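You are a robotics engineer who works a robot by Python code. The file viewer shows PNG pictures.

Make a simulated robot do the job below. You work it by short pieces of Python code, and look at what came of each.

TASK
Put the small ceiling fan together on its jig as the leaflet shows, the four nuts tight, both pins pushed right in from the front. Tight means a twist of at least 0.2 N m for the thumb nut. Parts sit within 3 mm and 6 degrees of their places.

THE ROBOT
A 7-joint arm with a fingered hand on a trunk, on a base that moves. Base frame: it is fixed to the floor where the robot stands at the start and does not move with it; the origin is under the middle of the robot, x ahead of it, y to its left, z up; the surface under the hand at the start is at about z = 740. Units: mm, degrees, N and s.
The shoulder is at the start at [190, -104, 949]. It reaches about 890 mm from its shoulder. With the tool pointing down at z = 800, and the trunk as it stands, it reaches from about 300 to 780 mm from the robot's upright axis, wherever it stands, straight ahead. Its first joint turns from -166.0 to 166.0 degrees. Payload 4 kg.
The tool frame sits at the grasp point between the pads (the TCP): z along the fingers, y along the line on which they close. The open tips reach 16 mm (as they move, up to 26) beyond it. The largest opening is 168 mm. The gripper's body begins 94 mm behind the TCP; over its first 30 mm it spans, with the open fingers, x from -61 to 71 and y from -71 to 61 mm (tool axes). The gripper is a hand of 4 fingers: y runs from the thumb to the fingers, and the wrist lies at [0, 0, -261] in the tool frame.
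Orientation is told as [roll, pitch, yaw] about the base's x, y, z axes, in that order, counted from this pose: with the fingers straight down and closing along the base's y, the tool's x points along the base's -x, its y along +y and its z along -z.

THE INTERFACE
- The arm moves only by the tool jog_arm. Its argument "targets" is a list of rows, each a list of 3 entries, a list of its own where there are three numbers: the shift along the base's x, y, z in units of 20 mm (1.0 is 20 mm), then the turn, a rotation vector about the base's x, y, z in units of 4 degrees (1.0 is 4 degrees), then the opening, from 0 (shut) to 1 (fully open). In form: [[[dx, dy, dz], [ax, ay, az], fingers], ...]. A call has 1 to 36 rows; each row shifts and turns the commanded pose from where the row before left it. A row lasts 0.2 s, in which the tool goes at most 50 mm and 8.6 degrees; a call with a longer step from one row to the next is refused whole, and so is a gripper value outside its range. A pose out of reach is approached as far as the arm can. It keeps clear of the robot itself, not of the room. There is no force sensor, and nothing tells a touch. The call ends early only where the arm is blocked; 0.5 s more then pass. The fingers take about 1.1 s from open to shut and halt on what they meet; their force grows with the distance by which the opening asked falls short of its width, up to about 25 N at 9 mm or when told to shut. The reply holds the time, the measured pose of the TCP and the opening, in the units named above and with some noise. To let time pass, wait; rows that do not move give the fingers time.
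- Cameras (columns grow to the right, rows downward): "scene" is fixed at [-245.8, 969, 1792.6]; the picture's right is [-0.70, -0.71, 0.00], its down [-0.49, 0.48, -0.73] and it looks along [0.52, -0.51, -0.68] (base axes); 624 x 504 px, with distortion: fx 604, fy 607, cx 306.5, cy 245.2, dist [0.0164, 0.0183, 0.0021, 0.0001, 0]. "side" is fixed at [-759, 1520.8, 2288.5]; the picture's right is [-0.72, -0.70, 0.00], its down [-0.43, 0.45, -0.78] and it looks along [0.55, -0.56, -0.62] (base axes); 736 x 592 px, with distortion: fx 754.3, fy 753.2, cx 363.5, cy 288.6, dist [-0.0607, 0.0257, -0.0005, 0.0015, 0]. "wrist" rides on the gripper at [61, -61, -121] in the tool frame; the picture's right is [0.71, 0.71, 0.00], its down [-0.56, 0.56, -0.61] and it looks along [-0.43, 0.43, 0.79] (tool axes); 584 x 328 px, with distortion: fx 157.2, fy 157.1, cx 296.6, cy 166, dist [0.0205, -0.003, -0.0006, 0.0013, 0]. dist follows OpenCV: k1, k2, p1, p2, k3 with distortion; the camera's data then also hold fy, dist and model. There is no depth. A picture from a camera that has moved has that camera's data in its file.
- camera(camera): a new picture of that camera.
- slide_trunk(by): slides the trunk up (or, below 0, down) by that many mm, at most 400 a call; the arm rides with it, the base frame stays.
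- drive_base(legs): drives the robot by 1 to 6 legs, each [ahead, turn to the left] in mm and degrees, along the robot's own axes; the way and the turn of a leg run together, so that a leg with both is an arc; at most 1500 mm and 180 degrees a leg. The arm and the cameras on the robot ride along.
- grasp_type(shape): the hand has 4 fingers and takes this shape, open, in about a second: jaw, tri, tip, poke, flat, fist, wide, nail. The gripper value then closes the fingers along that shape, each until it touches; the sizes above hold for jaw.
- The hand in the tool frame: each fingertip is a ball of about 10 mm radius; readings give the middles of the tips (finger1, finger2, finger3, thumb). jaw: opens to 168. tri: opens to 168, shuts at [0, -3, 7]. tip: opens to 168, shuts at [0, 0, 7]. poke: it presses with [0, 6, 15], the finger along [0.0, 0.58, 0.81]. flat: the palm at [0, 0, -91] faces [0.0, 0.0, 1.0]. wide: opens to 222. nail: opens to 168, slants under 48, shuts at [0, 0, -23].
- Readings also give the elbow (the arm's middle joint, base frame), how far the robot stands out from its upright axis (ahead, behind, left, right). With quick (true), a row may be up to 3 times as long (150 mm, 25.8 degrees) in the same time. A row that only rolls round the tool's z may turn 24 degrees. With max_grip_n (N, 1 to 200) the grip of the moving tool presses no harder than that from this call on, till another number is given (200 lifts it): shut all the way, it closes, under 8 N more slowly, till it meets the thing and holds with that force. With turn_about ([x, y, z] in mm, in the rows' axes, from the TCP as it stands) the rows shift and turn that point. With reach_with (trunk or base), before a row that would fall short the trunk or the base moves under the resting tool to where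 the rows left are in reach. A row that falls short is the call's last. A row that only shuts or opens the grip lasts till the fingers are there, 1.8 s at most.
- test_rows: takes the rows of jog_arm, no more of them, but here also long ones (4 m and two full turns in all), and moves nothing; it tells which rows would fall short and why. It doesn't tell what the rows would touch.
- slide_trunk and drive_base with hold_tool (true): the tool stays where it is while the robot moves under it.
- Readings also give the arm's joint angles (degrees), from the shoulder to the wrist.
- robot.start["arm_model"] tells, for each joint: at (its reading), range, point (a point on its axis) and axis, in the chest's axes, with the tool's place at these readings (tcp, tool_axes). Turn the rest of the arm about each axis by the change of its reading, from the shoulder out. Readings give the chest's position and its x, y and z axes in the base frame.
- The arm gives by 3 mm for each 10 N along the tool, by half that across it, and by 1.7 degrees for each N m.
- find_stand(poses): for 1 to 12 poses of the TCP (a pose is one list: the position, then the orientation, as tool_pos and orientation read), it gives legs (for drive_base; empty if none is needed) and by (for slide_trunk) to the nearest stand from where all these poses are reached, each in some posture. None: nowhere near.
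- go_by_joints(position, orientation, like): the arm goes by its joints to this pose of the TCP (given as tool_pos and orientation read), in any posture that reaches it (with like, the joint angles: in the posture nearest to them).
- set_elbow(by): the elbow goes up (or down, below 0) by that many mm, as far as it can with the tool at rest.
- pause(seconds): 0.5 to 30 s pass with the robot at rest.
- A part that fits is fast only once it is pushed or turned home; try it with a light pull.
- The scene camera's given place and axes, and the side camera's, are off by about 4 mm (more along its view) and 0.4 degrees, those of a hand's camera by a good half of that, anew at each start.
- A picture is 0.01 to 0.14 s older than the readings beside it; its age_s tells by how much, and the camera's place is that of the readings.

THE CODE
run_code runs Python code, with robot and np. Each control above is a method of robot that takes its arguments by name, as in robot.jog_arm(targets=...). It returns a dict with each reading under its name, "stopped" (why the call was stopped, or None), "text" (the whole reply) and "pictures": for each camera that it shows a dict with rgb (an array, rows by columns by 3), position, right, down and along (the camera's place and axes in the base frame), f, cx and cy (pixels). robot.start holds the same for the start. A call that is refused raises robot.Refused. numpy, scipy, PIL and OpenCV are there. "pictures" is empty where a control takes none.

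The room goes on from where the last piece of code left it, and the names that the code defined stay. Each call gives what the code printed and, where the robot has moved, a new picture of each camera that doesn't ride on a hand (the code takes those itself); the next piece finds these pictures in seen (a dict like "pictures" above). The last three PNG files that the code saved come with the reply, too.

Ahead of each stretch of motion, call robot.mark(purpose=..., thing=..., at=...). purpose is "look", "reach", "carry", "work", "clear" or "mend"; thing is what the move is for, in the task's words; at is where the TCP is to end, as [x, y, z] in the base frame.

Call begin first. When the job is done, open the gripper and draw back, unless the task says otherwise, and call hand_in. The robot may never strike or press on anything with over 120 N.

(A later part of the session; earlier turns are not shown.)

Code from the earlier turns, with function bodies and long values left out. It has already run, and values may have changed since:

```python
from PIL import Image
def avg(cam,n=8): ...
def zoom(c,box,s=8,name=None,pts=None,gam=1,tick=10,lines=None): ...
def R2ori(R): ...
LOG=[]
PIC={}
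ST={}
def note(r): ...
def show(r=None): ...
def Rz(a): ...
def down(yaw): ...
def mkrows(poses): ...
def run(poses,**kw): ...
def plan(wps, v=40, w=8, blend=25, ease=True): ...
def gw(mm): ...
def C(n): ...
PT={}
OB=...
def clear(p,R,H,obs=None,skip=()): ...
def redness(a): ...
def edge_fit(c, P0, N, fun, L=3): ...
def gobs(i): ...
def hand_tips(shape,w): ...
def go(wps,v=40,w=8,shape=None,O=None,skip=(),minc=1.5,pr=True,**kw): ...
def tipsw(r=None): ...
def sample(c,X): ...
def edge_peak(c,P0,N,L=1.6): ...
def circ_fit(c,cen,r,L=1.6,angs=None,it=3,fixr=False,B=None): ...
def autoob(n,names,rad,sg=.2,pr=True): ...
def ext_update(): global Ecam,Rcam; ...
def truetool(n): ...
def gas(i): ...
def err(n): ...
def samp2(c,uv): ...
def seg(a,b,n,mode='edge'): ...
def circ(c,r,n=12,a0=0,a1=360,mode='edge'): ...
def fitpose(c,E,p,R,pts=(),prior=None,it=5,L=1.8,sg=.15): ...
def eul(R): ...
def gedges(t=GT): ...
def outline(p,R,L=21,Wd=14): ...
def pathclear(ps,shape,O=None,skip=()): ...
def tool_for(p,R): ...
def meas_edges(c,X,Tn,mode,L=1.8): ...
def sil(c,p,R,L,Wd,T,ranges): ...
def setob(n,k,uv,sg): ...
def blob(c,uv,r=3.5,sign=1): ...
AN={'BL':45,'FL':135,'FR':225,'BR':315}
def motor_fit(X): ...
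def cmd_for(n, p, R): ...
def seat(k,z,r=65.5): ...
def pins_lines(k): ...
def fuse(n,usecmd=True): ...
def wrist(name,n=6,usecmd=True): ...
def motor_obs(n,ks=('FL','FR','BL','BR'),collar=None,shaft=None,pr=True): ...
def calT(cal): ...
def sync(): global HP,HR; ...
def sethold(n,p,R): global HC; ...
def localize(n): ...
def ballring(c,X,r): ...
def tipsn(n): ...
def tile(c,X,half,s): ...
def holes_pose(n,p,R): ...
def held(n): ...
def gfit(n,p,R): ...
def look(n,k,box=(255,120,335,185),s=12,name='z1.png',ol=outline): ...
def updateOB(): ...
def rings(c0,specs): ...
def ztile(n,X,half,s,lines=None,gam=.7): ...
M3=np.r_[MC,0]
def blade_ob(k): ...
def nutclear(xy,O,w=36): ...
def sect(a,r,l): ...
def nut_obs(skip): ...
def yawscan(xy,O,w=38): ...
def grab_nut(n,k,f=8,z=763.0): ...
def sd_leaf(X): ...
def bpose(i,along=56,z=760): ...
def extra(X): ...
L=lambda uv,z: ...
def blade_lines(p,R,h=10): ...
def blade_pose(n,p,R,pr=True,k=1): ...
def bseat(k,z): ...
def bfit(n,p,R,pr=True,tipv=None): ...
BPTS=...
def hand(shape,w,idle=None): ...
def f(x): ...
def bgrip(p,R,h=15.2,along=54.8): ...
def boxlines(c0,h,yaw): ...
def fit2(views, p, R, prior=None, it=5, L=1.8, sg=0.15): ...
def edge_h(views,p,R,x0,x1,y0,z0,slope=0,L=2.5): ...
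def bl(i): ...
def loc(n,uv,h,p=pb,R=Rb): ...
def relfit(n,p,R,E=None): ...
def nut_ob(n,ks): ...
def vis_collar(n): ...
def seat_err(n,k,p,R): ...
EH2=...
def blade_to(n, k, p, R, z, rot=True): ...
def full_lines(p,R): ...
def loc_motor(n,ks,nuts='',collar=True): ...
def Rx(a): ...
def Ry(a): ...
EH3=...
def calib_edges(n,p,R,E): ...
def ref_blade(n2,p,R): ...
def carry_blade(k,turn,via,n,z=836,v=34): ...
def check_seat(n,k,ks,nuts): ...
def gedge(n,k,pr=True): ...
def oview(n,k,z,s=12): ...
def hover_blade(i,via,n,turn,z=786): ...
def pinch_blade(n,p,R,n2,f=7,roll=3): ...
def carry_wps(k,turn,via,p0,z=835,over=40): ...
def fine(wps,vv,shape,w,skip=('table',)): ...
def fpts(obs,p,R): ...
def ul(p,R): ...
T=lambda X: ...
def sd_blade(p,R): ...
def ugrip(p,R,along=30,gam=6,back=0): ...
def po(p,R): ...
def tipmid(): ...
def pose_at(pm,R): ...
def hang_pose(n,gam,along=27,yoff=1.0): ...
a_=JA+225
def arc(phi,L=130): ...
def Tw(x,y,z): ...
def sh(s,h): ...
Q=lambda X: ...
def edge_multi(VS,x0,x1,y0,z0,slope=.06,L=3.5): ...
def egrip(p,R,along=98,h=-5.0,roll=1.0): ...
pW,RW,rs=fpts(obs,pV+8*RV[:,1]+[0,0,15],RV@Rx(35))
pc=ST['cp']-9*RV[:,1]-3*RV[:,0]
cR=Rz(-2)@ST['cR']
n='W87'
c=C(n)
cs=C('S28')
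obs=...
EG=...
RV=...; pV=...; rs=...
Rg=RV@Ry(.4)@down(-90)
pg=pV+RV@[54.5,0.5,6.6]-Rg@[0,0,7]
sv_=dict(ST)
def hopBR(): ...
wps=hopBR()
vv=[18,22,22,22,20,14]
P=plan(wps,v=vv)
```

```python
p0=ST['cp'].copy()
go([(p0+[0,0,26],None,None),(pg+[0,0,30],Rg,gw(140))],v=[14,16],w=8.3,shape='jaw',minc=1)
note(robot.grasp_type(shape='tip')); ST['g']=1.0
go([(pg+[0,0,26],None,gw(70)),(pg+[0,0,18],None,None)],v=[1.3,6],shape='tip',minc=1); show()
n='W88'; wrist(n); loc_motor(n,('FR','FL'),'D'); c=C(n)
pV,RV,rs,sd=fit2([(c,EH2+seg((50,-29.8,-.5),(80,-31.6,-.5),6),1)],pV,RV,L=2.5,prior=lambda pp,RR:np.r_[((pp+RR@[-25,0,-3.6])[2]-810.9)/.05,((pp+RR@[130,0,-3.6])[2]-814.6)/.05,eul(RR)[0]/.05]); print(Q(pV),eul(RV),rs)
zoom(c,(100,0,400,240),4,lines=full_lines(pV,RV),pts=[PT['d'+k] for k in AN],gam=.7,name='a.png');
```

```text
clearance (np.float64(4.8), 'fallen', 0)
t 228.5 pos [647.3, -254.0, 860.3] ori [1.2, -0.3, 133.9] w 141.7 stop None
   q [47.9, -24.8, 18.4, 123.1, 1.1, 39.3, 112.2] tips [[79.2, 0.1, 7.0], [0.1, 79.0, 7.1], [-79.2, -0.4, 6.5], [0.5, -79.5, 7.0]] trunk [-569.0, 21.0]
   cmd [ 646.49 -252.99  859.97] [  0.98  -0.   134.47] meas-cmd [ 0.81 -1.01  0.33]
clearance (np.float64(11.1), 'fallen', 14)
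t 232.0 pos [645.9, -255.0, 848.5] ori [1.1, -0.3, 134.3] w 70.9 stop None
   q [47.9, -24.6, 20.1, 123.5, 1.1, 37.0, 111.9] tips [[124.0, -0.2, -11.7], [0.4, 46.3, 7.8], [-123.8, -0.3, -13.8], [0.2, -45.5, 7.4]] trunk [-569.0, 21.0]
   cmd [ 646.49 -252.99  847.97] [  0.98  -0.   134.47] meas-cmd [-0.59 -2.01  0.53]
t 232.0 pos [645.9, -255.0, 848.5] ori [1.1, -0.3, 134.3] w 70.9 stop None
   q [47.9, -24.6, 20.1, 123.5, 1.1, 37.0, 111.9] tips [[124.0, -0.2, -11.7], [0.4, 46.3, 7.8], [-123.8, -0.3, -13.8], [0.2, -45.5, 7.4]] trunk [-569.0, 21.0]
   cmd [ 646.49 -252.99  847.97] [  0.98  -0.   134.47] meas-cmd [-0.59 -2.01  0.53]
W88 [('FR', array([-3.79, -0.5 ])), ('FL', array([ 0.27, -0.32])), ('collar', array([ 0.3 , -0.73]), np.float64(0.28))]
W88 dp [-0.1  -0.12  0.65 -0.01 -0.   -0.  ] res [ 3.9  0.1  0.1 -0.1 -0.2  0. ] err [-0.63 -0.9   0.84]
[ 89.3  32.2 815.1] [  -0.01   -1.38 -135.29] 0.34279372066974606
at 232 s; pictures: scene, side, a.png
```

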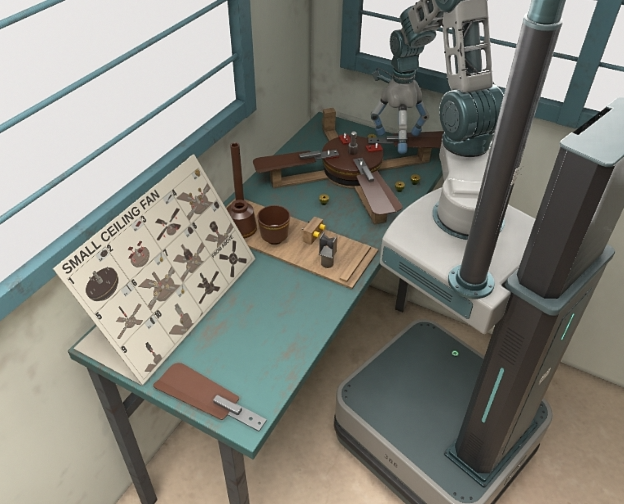

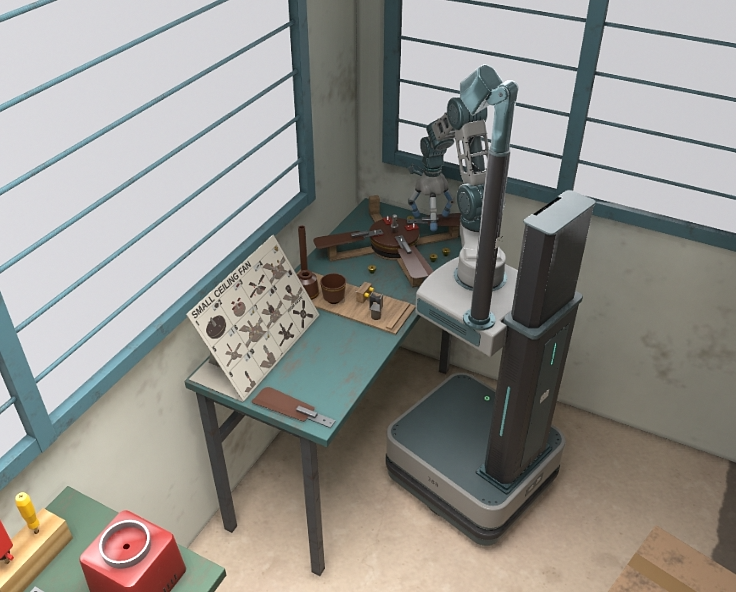

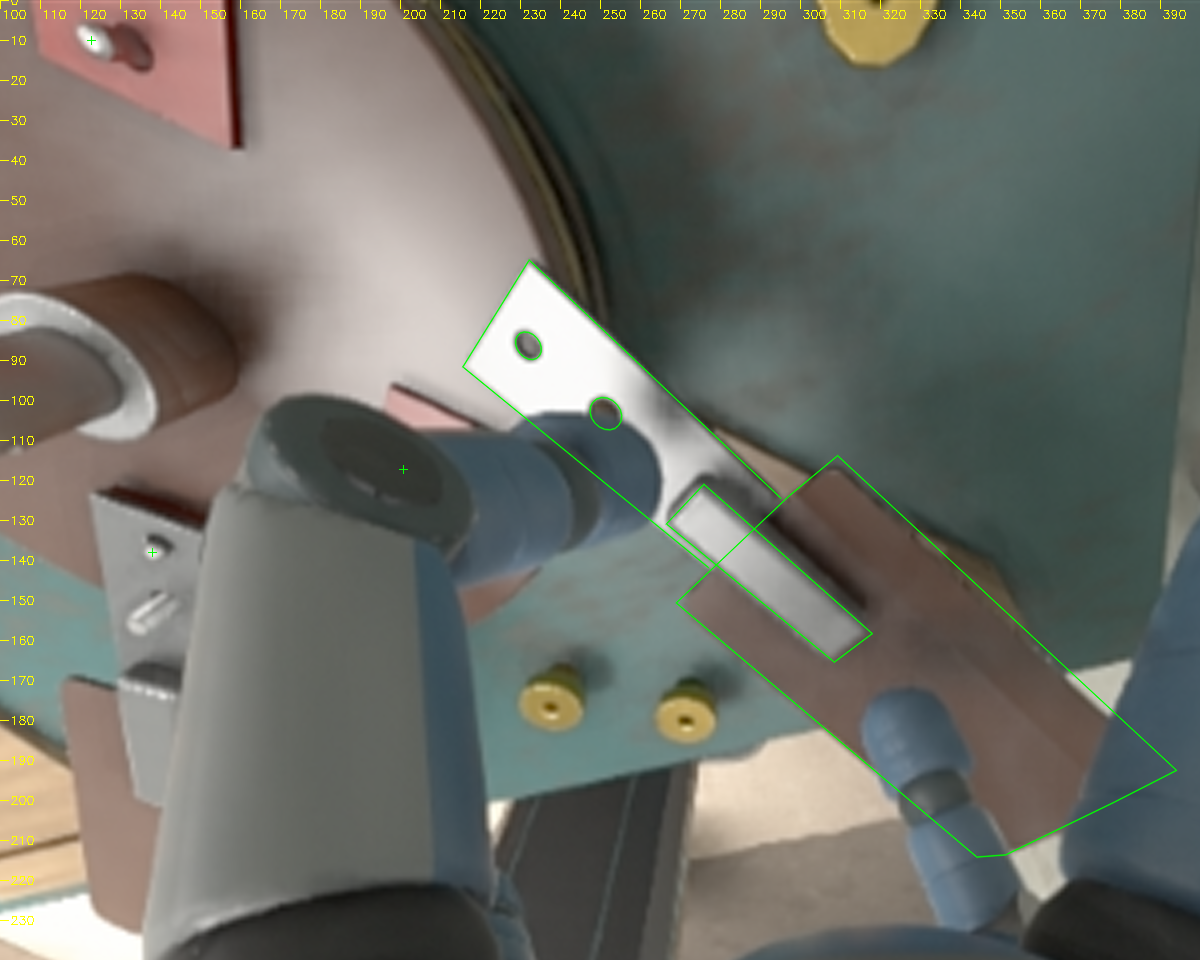

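```python
def pinch2(n,p,R,n2,f=10):
    Rg=R@Ry(.4)@down(-90); pg=p+R@[54.5,0.5,6.6]-Rg@[0,0,7]
    pc,_=cmd_for(n,pg,Rg)
    go([(pc+[0,0,6],Rg,None),(pc,None,None)],v=[8,3],pr=False); show()
    run([(pc,Rg,0.0)],max_grip_n=f); note(robot.pause(seconds=1.3)); show(); ST['held']=58
    wrist(n2); c=C(n2); e0=eul(R)
    p1,R1,rs,sd=fit2([(c,EH2,1)],p,R,L=2.5,prior=lambda pp,RR:np.r_[(pp[2]-p[2])/.02,(eul(RR)[:2]-e0[:2])/.02]); pt,Rt=truetool(n2)
    print('flat fit',p1,eul(R1),rs,'in tool',Rt.T@(p1-pt),'err',err(n2),'tips',(tipsn(n2)[[1,3]]-p1)@R1); return p1,R1
F3=pinch2('W88',pV,RV,'W89')
EC=calib_edges('W89',F3[0],F3[1],EH3); sethold('W89',F3[0],F3[1]); relfit('W89',F3[0],F3[1],EC)
robot.mark(purpose='carry',thing='blade',at=[float(x) for x in tool_for(*bseat('BR',820))[0]])
run([(ST['cp']+[0,0,z],ST['cR'],ST['g']) for z in(3,7,12)]); show()
wrist('W90',3); p7,R7=relfit('W90',*held('W90'),EC)
t=[zoom(C(n),(200,60,350,200),4,gam=.8) for n in('W89','W90')]; Image.fromarray(np.hstack(t)).save('a.png')
```

```text
t 233.4 pos [647.9, -254.5, 831.8] ori [1.2, -0.1, 134.8] w 69.6 stop None
   q [47.5, -24.4, 23.2, 123.5, 1.3, 33.9, 111.4] tips [[124.0, -0.2, -11.7], [-0.3, 45.0, 7.4], [-125.1, 0.4, -13.2], [0.2, -45.5, 7.4]] trunk [-569.0, 21.0]
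   cmd [ 647.41 -253.16  829.14] [  0.98  -0.01 134.71] meas-cmd [ 0.49 -1.34  2.66]
t 235.5 pos [647.7, -253.4, 830.1] ori [1.2, -0.1, 134.8] w 58.2 stop None
   q [47.5, -24.3, 23.3, 123.5, 1.2, 33.9, 111.4] tips [[108.2, 0.2, 0.4], [-0.1, 39.9, 5.5], [-103.6, 1.1, 2.2], [-0.5, -36.6, 5.9]] trunk [-569.0, 21.0]
   cmd [ 647.41 -253.16  829.14] [  0.98  -0.01 134.71] meas-cmd [ 0.29 -0.24  0.96]
flat fit [ 684.88 -216.23  815.08] [  -0.01   -1.38 -134.97] 0.5165314072599554 in tool [  0.08 -52.91  13.83] err [ 0.09 -0.13  0.79] tips [[92.85 -0.53  7.9 ]
 [16.35 -0.62  7.86]]
W89 blade in tool [  0.05 -52.88  13.84] [ 0.09  0.12 -0.03] res 0.39
t 236.4 pos [646.7, -254.4, 841.1] ori [1.0, -0.3, 134.7] w 58.0 stop None
   q [47.6, -24.1, 21.4, 123.6, 1.0, 35.7, 111.3] tips [[109.0, 0.1, 0.0], [-0.1, 39.9, 5.5], [-98.0, 0.2, 5.2], [-0.5, -36.6, 5.9]] trunk [-569.0, 21.0]
   cmd [ 647.41 -253.16  841.14] [  0.98  -0.01 134.71] meas-cmd [-0.71 -1.24 -0.04]
W90 blade in tool [ -0.09 -52.55  13.67] [-0.52  1.74 -0.68] res 0.55
at 236 s; pictures: scene, side, a.png
```

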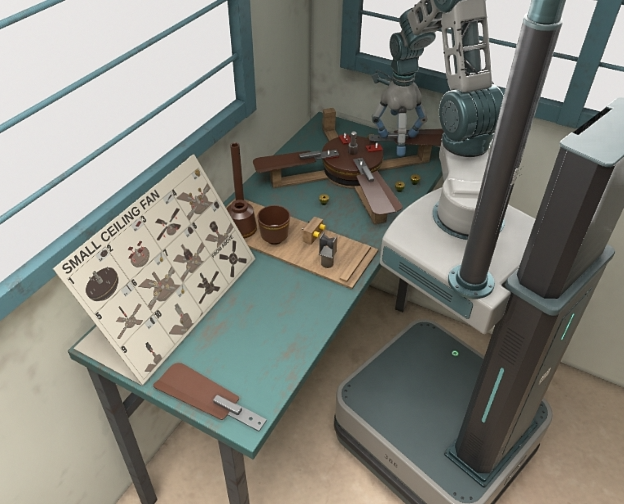

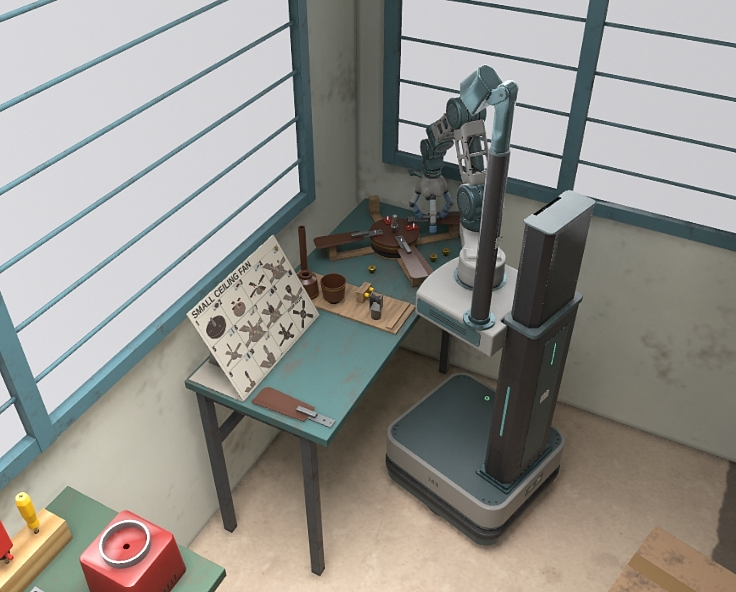

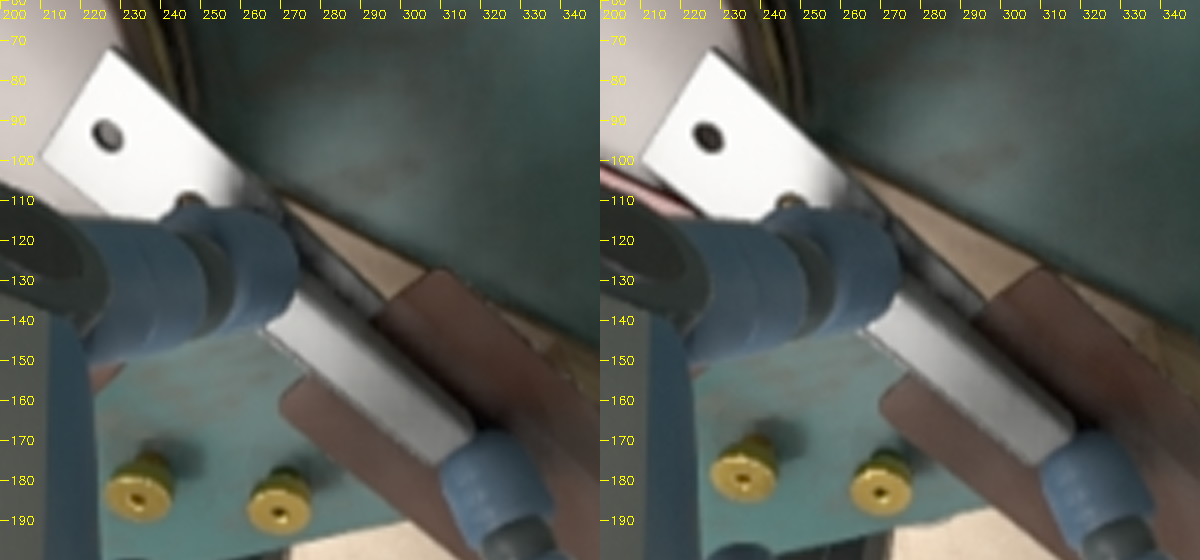

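```python
ST['obj']=BPTS; del OB['fallen']
tp,tR=tool_for(*bseat('BR',836)); tp=tp+[0.5,0.7,0]
wps=[(Tw(-100,-86,884),8,None),(Tw(-60,-70,908),24,None),(Tw(0,-66,909),28,None),(Tw(52,-72,907),26,None),(tp+[-4,3,38],15,None),(tp,tR,None)]; vv=[18,22,22,22,20,14]
print(fine(wps,vv,'tipc',58))
go(wps,v=vv,shape='tipc'); show(); wrist('W91')
p7,R7=check_seat('W91','BR',('FR',),'D')
Image.fromarray(np.vstack([np.hstack([oview('W91','BR',p7[2]),oview('W91','BR',813.3)]),np.hstack([oview('W75','BR',821),oview('W75','BR',813.3)])])).save('b.png')
```

```text
{'post2': 12.2, 'stud2': 10.2, 'wallR': 11.4, 'shaft': 10.2, 'stud3': 3.5}
clearance (np.float64(3.5), 'stud3', 53)
t 240.6 pos [808.2, -182.2, 848.4] ori [-0.1, -0.5, -118.7] w 58.0 stop None
   q [41.2, -32.3, 41.3, 86.9, 0.8, 52.0, 19.0] tips [[109.0, 0.1, 0.0], [-0.1, 39.9, 5.5], [-98.0, 0.2, 5.2], [-0.5, -36.6, 5.9]] trunk [-569.0, 21.0]
   cmd [ 809.43 -180.54  849.59] [  -0.27   -0.16 -118.57] meas-cmd [-1.23 -1.66 -1.19]
t 240.6 pos [808.2, -182.2, 848.4] ori [-0.1, -0.5, -118.7] w 58.0 stop None
   q [41.2, -32.3, 41.3, 86.9, 0.8, 52.0, 19.0] tips [[109.0, 0.1, 0.0], [-0.1, 39.9, 5.5], [-98.0, 0.2, 5.2], [-0.5, -36.6, 5.9]] trunk [-569.0, 21.0]
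   cmd [ 809.43 -180.54  849.59] [  -0.27   -0.16 -118.57] meas-cmd [-1.23 -1.66 -1.19]
W91 [('FR', array([-0.61, -0.21])), ('collar', array([-0.45,  0.06]), np.float64(0.1))]
  nut D [-1.52  0.06] 13.67 0.32
W91 dp [ 0.38 -0.04 -0.02  0.    0.02 -0.01] res [-0.  -0.   0.   0.   0.6  0.2] err [-0.31 -0.78 -0.36]
W91 blade in tool [  0.04 -52.8   13.06] [ 0.17  2.07 -0.85] res 0.63
  stud hole [ 0.37 -0.03] dowel hole [0.39 0.38] z 836.2 eul [-0.33  2.13 -1.17]
at 241 s; pictures: scene, side, a.png, b.png
```

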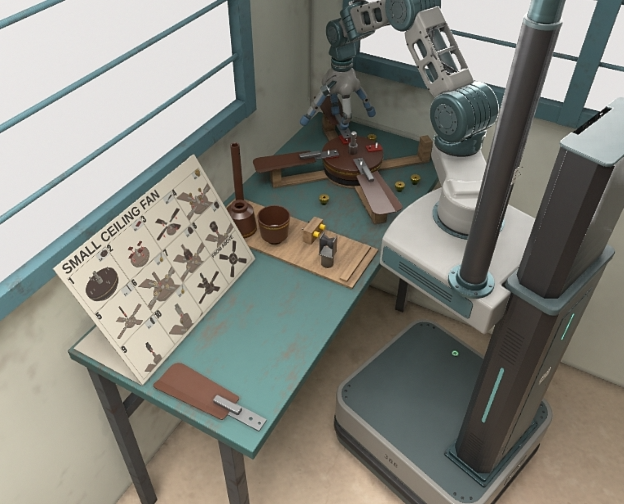

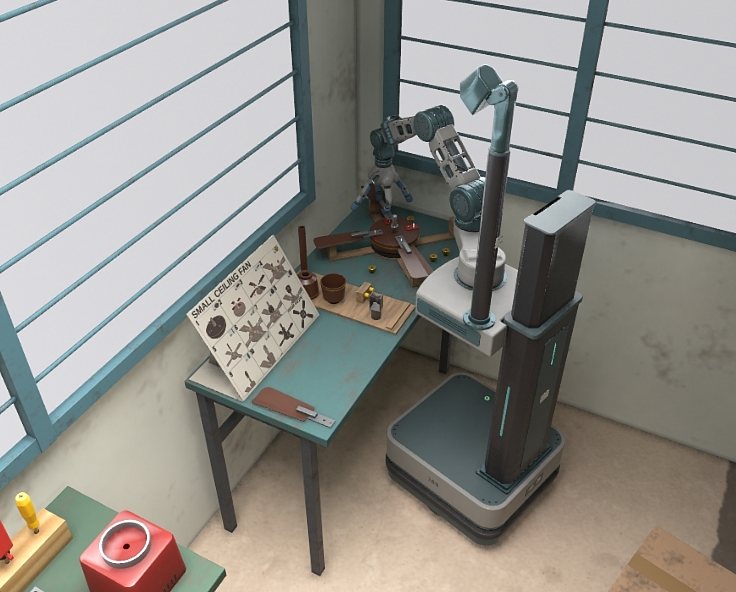

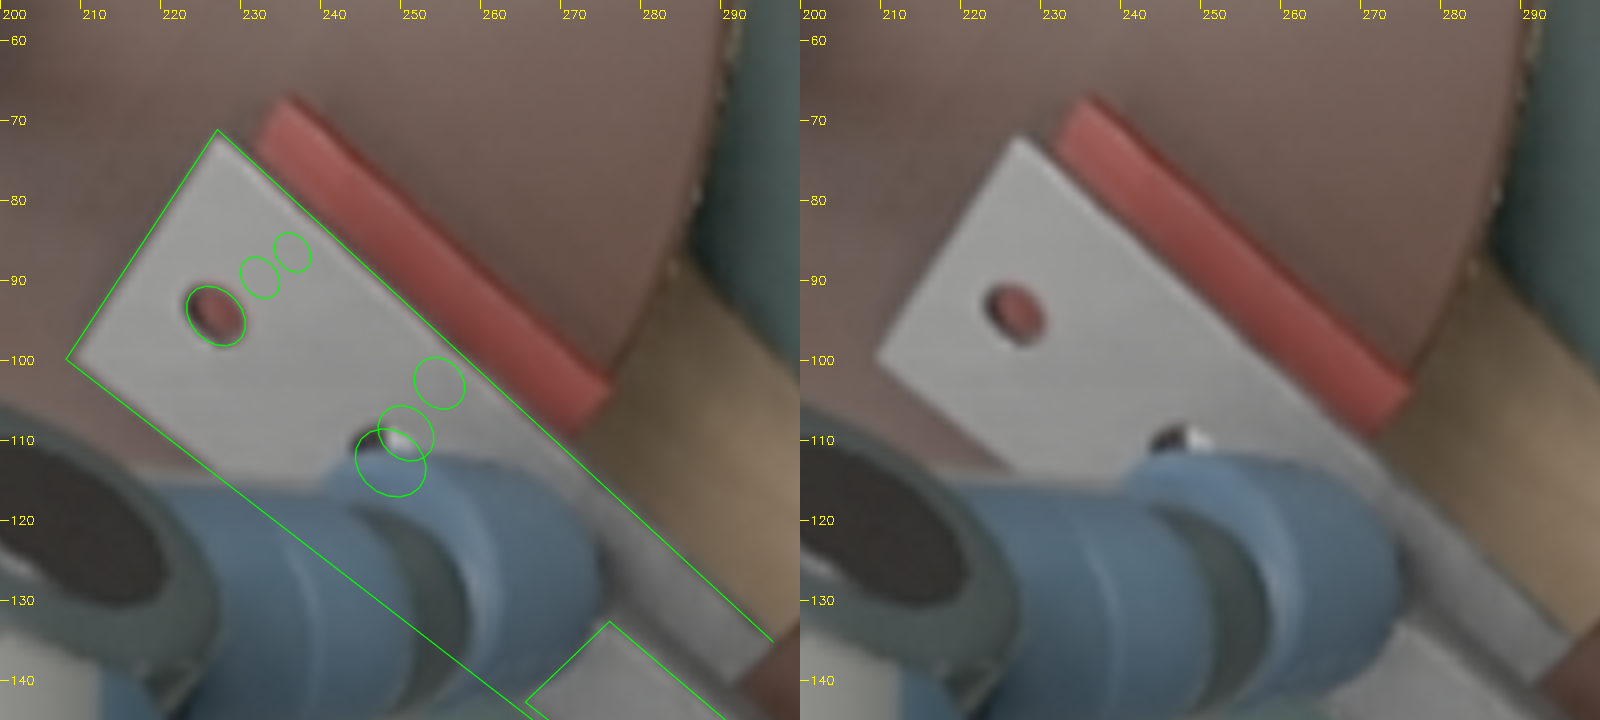

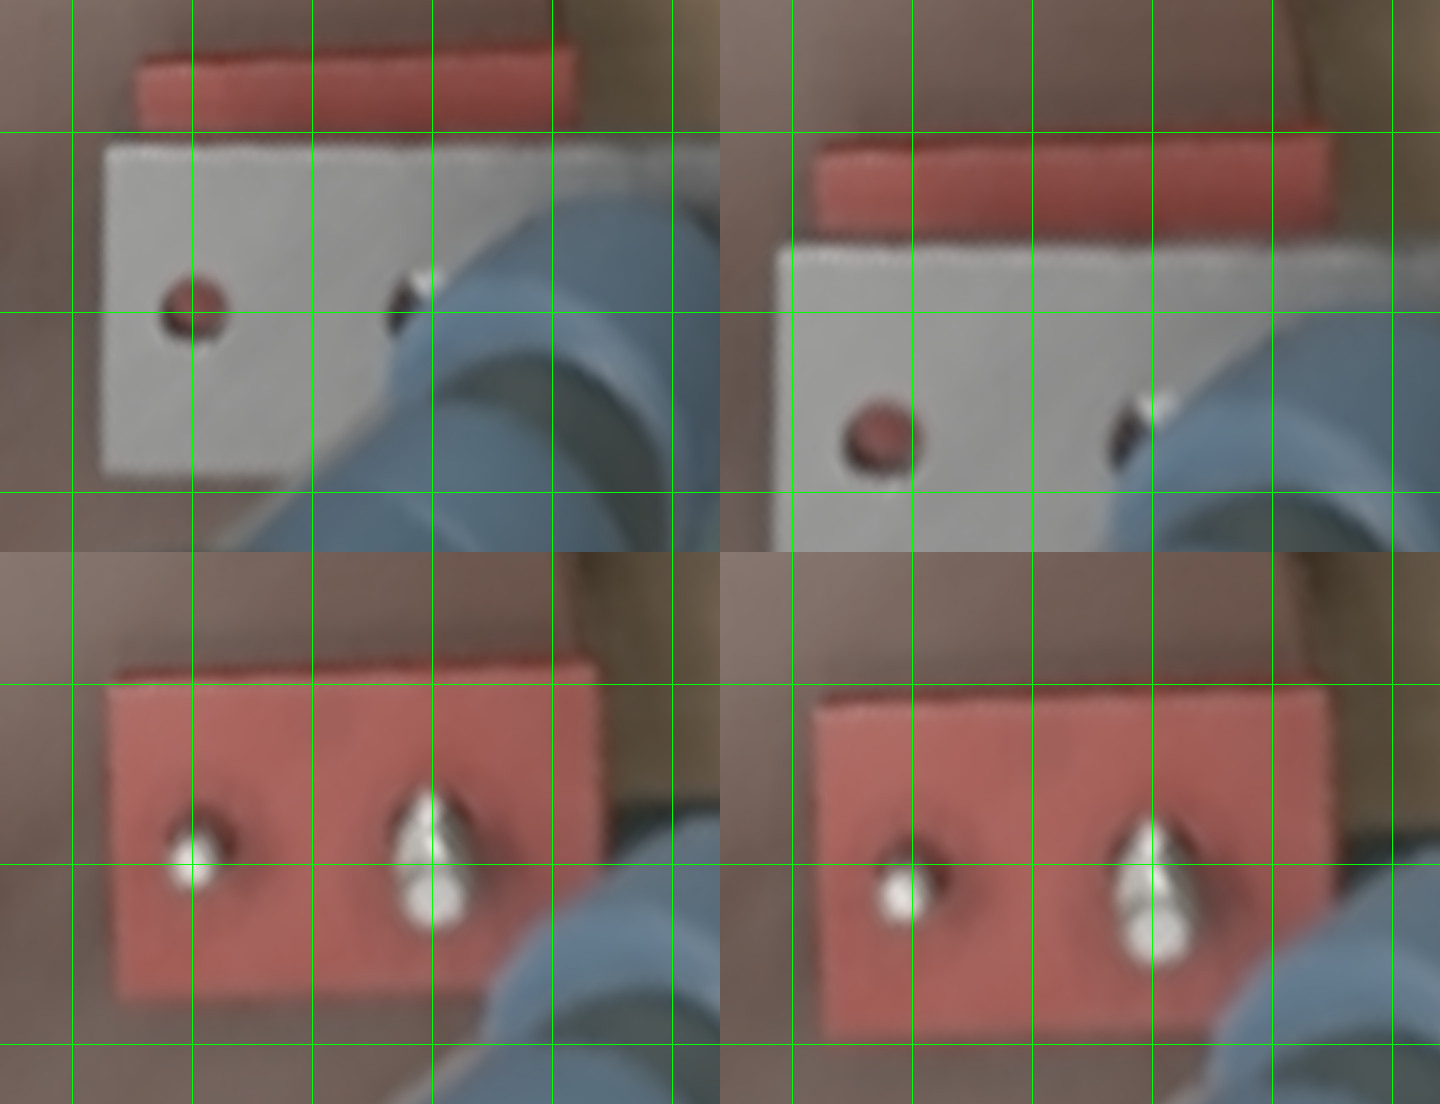

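```python
import inspect
print(ST['cp'],R2ori(ST['cR']),ST['g'])
pc,cR=blade_to('W91','BR',p7,R7,822.0,rot=False)
print(pc,R2ori(cR))
```

```text
[ 809.43 -180.54  849.59] [  -0.27   -0.16 -118.57] 0.0
[ 809.03 -180.48  835.07] [  -0.27   -0.16 -118.57]
at 241 s; pictures: none, as the robot has not moved
```

```python
robot.mark(purpose='carry',thing='blade',at=[float(x) for x in pc])
go([(pc,None,None)],v=3.0); wrist('W92')
c=C('W92'); Image.fromarray(zoom(c,(190,40,400,200),6,gam=.7)).save('a.png')
```

```text
t 242.1 pos [809.3, -180.0, 834.2] ori [-0.1, -0.6, -118.7] w 58.0 stop None
   q [41.1, -32.2, 42.9, 87.3, 0.8, 50.1, 19.2] tips [[109.0, 0.1, 0.0], [-0.1, 39.9, 5.5], [-98.0, 0.2, 5.2], [0.2, -35.3, 6.2]] trunk [-569.0, 21.0]
   cmd [ 809.03 -180.48  835.07] [  -0.27   -0.16 -118.57] meas-cmd [ 0.27  0.48 -0.87]
at 242 s; pictures: scene, side, a.png
```

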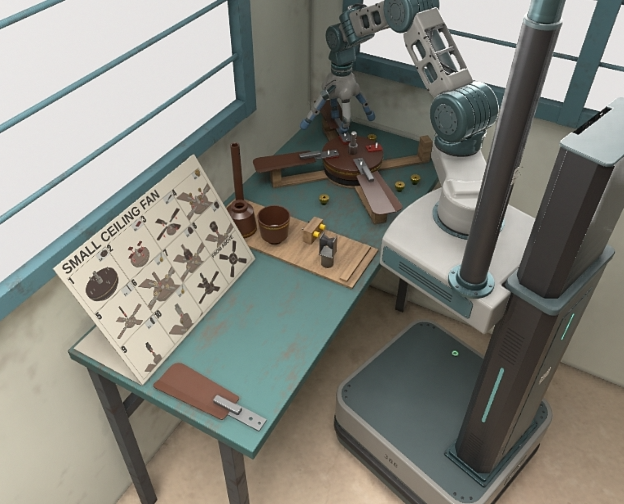

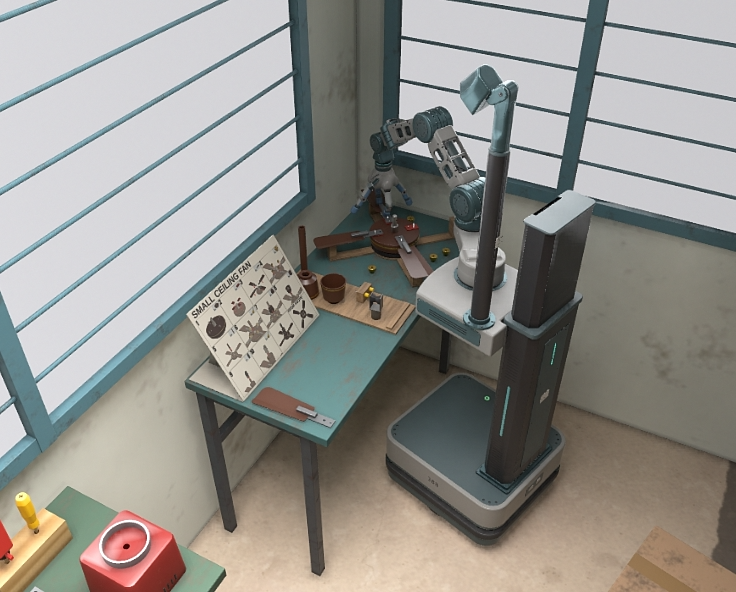

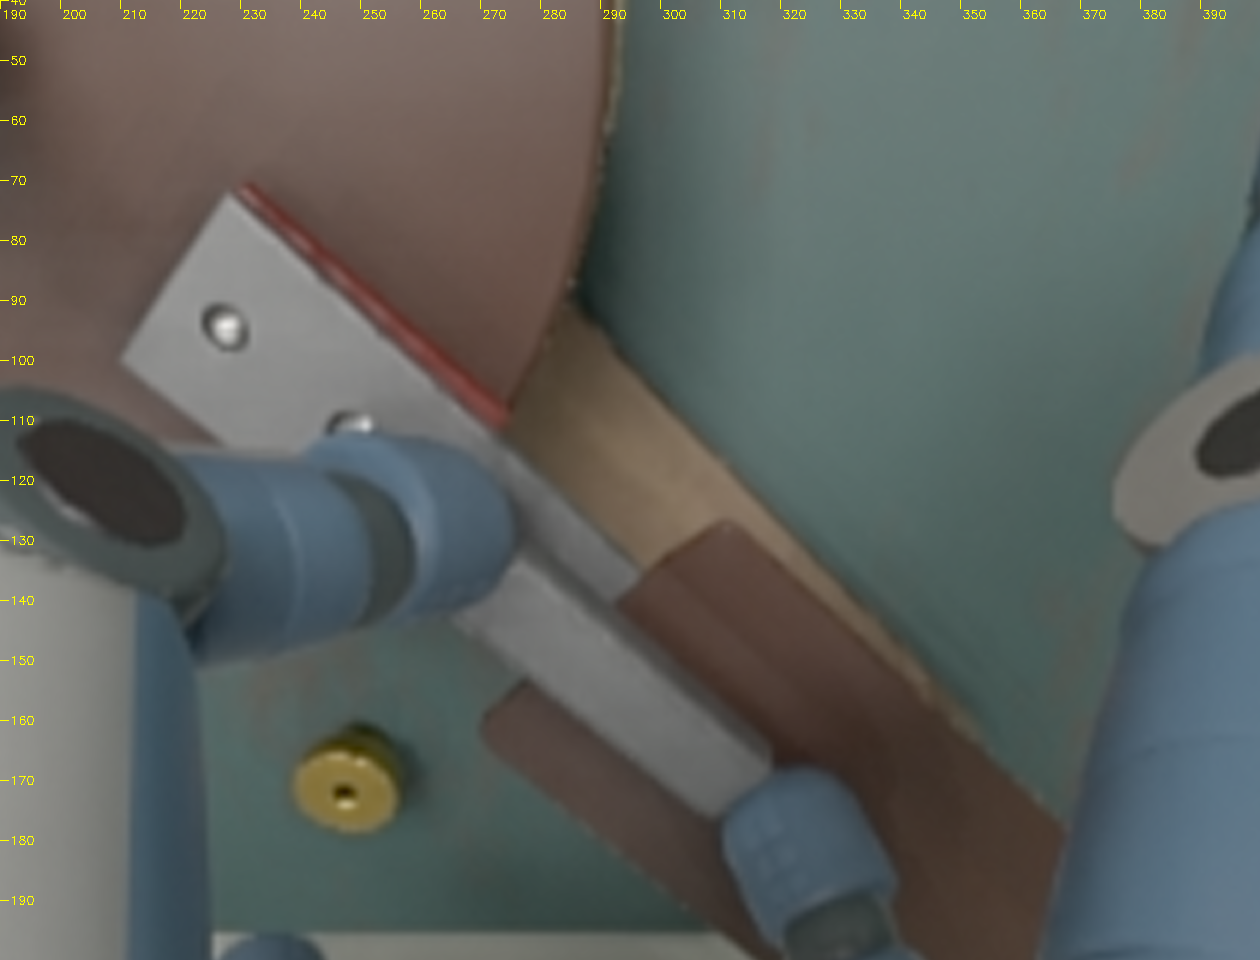

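```python
go([(ST['cp']+[0,0,-5.0],None,None)],v=2.5); wrist('W93')
c=C('W93'); Image.fromarray(zoom(c,(190,40,400,200),6,gam=.7)).save('a.png')
```

```text
t 242.7 pos [808.5, -181.3, 833.1] ori [0.1, -0.4, -118.7] w 58.0 stop None
   q [41.1, -32.1, 43.2, 87.2, 0.8, 49.7, 19.2] tips [[109.0, 0.1, 0.0], [-0.1, 39.9, 5.5], [-98.0, 0.2, 5.2], [0.4, -36.6, 6.1]] trunk [-569.0, 21.0]
   cmd [ 809.03 -180.48  830.07] [  -0.27   -0.16 -118.57] meas-cmd [-0.53 -0.82  3.03]
at 243 s; pictures: scene, side, a.png
```

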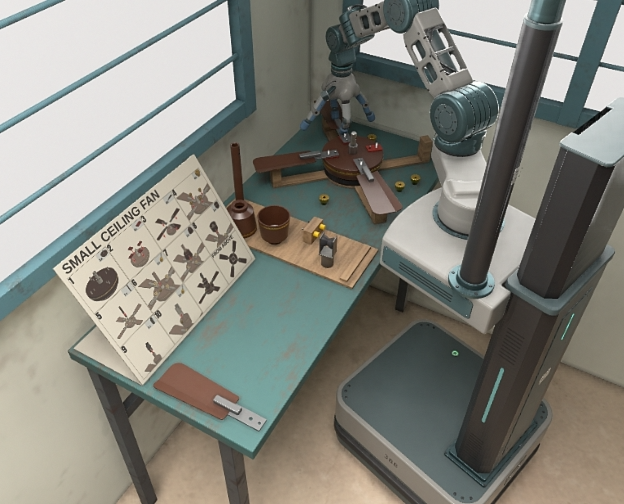

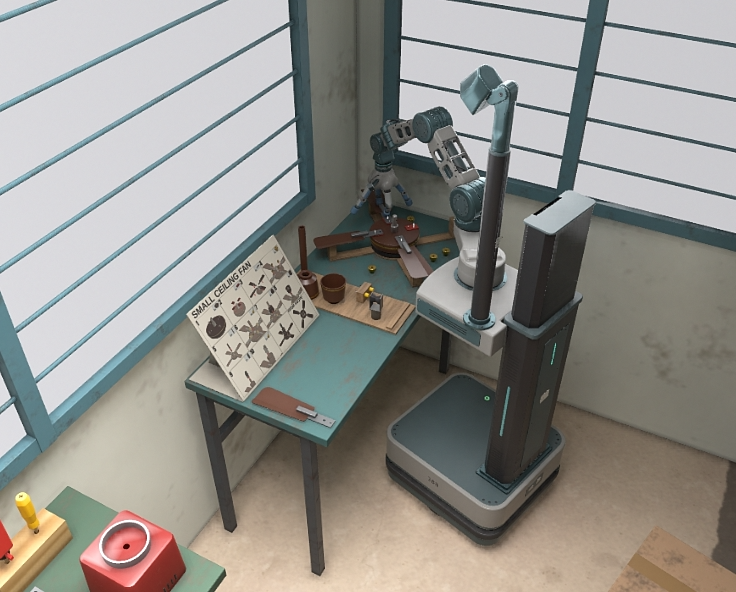

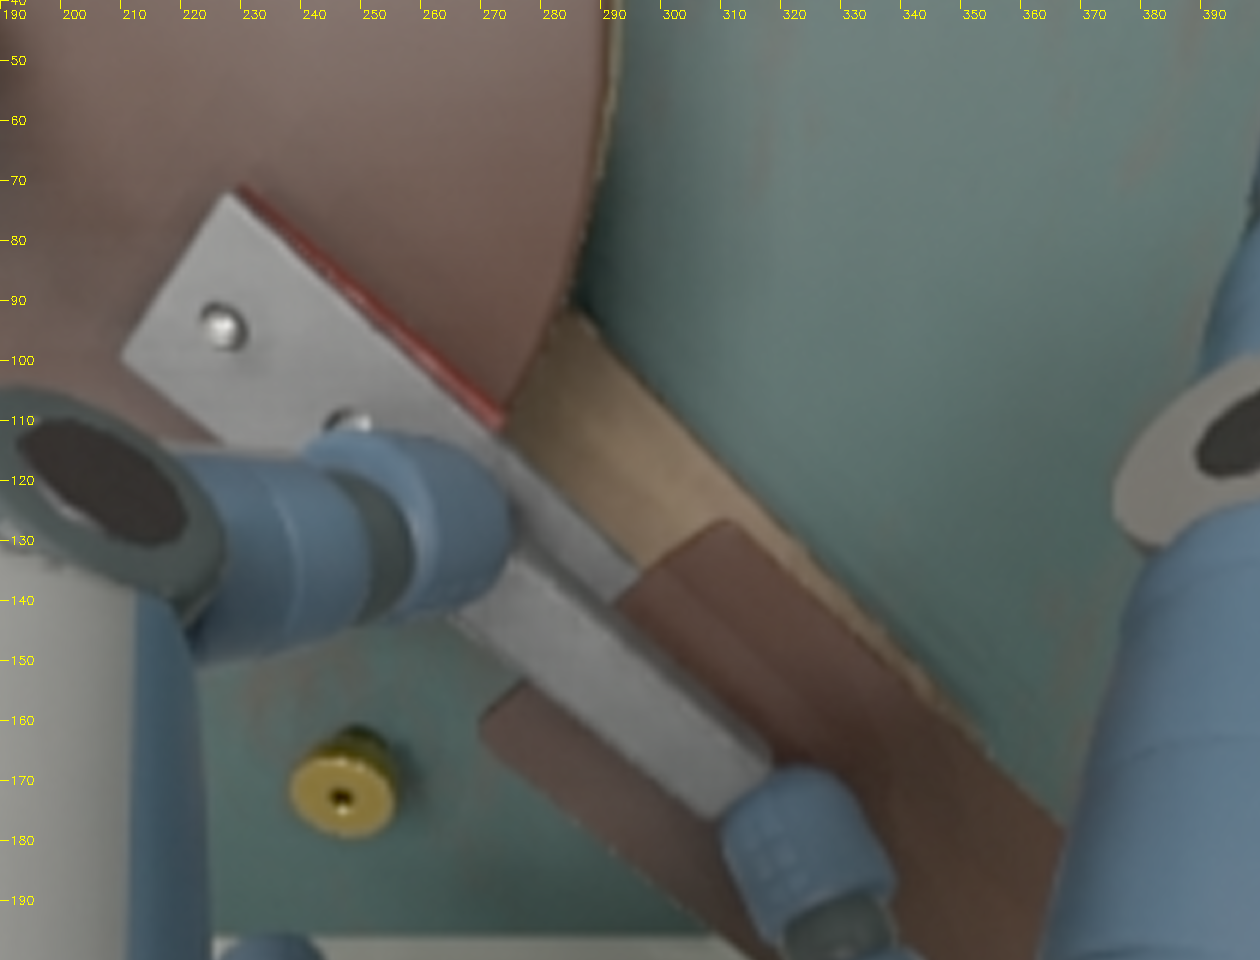

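```python
c=C('W93')
ps,Rs=bseat('BR',817.5)
Image.fromarray(np.hstack([zoom(c,(200,55,300,145),8,lines=blade_lines(ps,Rs)+pins_lines('BR'),gam=.7),zoom(c,(200,55,300,145),8,gam=.7)])).save('a.png')
```

```text
at 243 s; pictures: a.png
```

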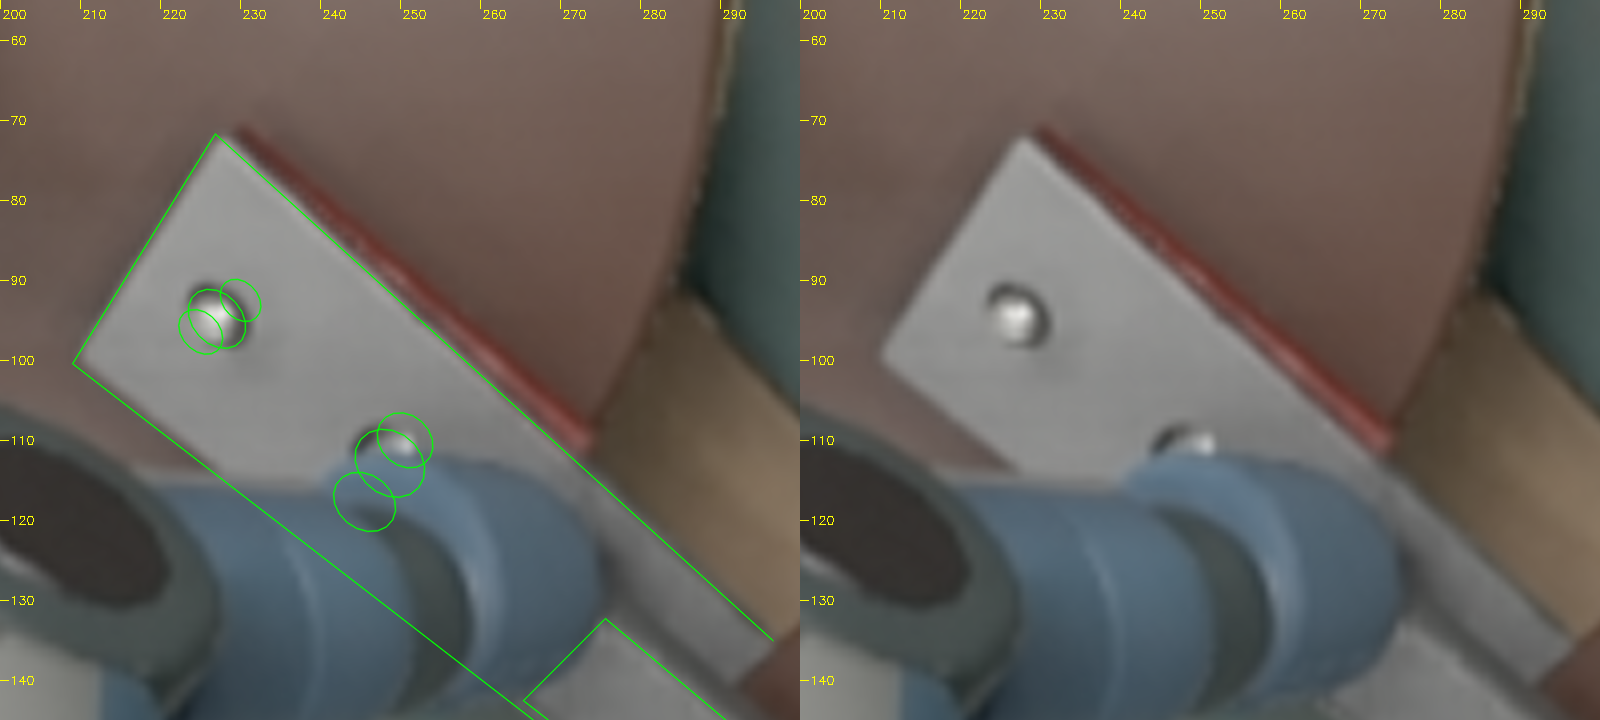

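```python
print(LOG[-1].keys()); print(LOG[-1]['text'])
last=None
for r in LOG:
    sh=[ (k,v) for k,v in r.items() if 'shape' in k or 'grasp' in k or 'base' in k]
    s=str([(k,np.round(v,-1).tolist() if not isinstance(v,str) else v) for k,v in sh])
    if s!=last: print(r['time_s'],sh, r['tool_pos'],r['orientation'],r['joint angles']); last=s
```

```text
dict_keys(['stopped', 'text', 'time_s', 'tool_pos', 'orientation', 'grip_width', 'shape', 'fingertips', 'joint angles', 'elbow', "joints allow a turn about the tool's z of", 'trunk travel left (down, up)', 'robot x, y, heading', 'stands out', 'chest position', 'chest axes'])
time_s: 242.7
tool_pos: [808.5, -181.3, 833.1]
orientation: [0.1, -0.4, -118.7]
grip_width: 58.0
shape: tip
fingertips: [[109.0, 0.1, 0.0], [-0.1, 39.9, 5.5], [-98.0, 0.2, 5.2], [0.4, -36.6, 6.1]]
joint angles: [41.1, -32.1, 43.2, 87.2, 0.8, 49.7, 19.2]
elbow: [570.3, -140.0, 1250.4]
joints allow a turn about the tool's z of: [160.0, -190.0]
trunk travel left (down, up): [-569.0, 21.0]
robot x, y, heading: [182.8, -2.3, 0.3]
stands out: [705.0, 255.0, 267.0, 283.0]
chest position: [181.6, 0.6, 1084.4]
chest axes: [[1.0, 0.0009, 0.0005], [-0.0009, 1.0, -0.0001], [-0.0005, 0.0001, 1.0]]
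1.4 [('shape', 'jaw')] [608.9, -161.8, 1065.2] [0.0, 0.1, 0.0] [38.6, -21.8, 1.5, 88.5, -28.2, 90.0, -78.6]
2.3 [('shape', 'tip')] [609.6, -161.8, 1066.6] [0.0, 0.0, 0.0] [38.6, -21.8, 1.5, 88.5, -28.2, 90.0, -78.6]
75.6 [('shape', 'jaw')] [637.0, -89.0, 904.7] [0.0, 0.1, 28.8] [53.9, -60.6, 17.0, 101.3, -0.1, 61.8, -111.9]
117.7 [('shape', 'tip')] [411.8, 216.6, 799.9] [0.0, -0.1, -43.9] [15.5, -86.8, 11.1, 134.9, 0.2, 34.2, 24.9]
213.6 [('shape', 'jaw')] [620.9, -285.0, 851.6] [1.8, -0.8, -174.8] [57.9, -33.5, 19.9, 123.2, 2.5, 36.7, 58.9]
229.4 [('shape', 'tip')] [646.9, -254.1, 860.2] [1.1, -0.3, 134.3] [47.9, -24.8, 18.4, 123.1, 1.1, 39.2, 112.0]
at 243 s; pictures: none, as the robot has not moved
```

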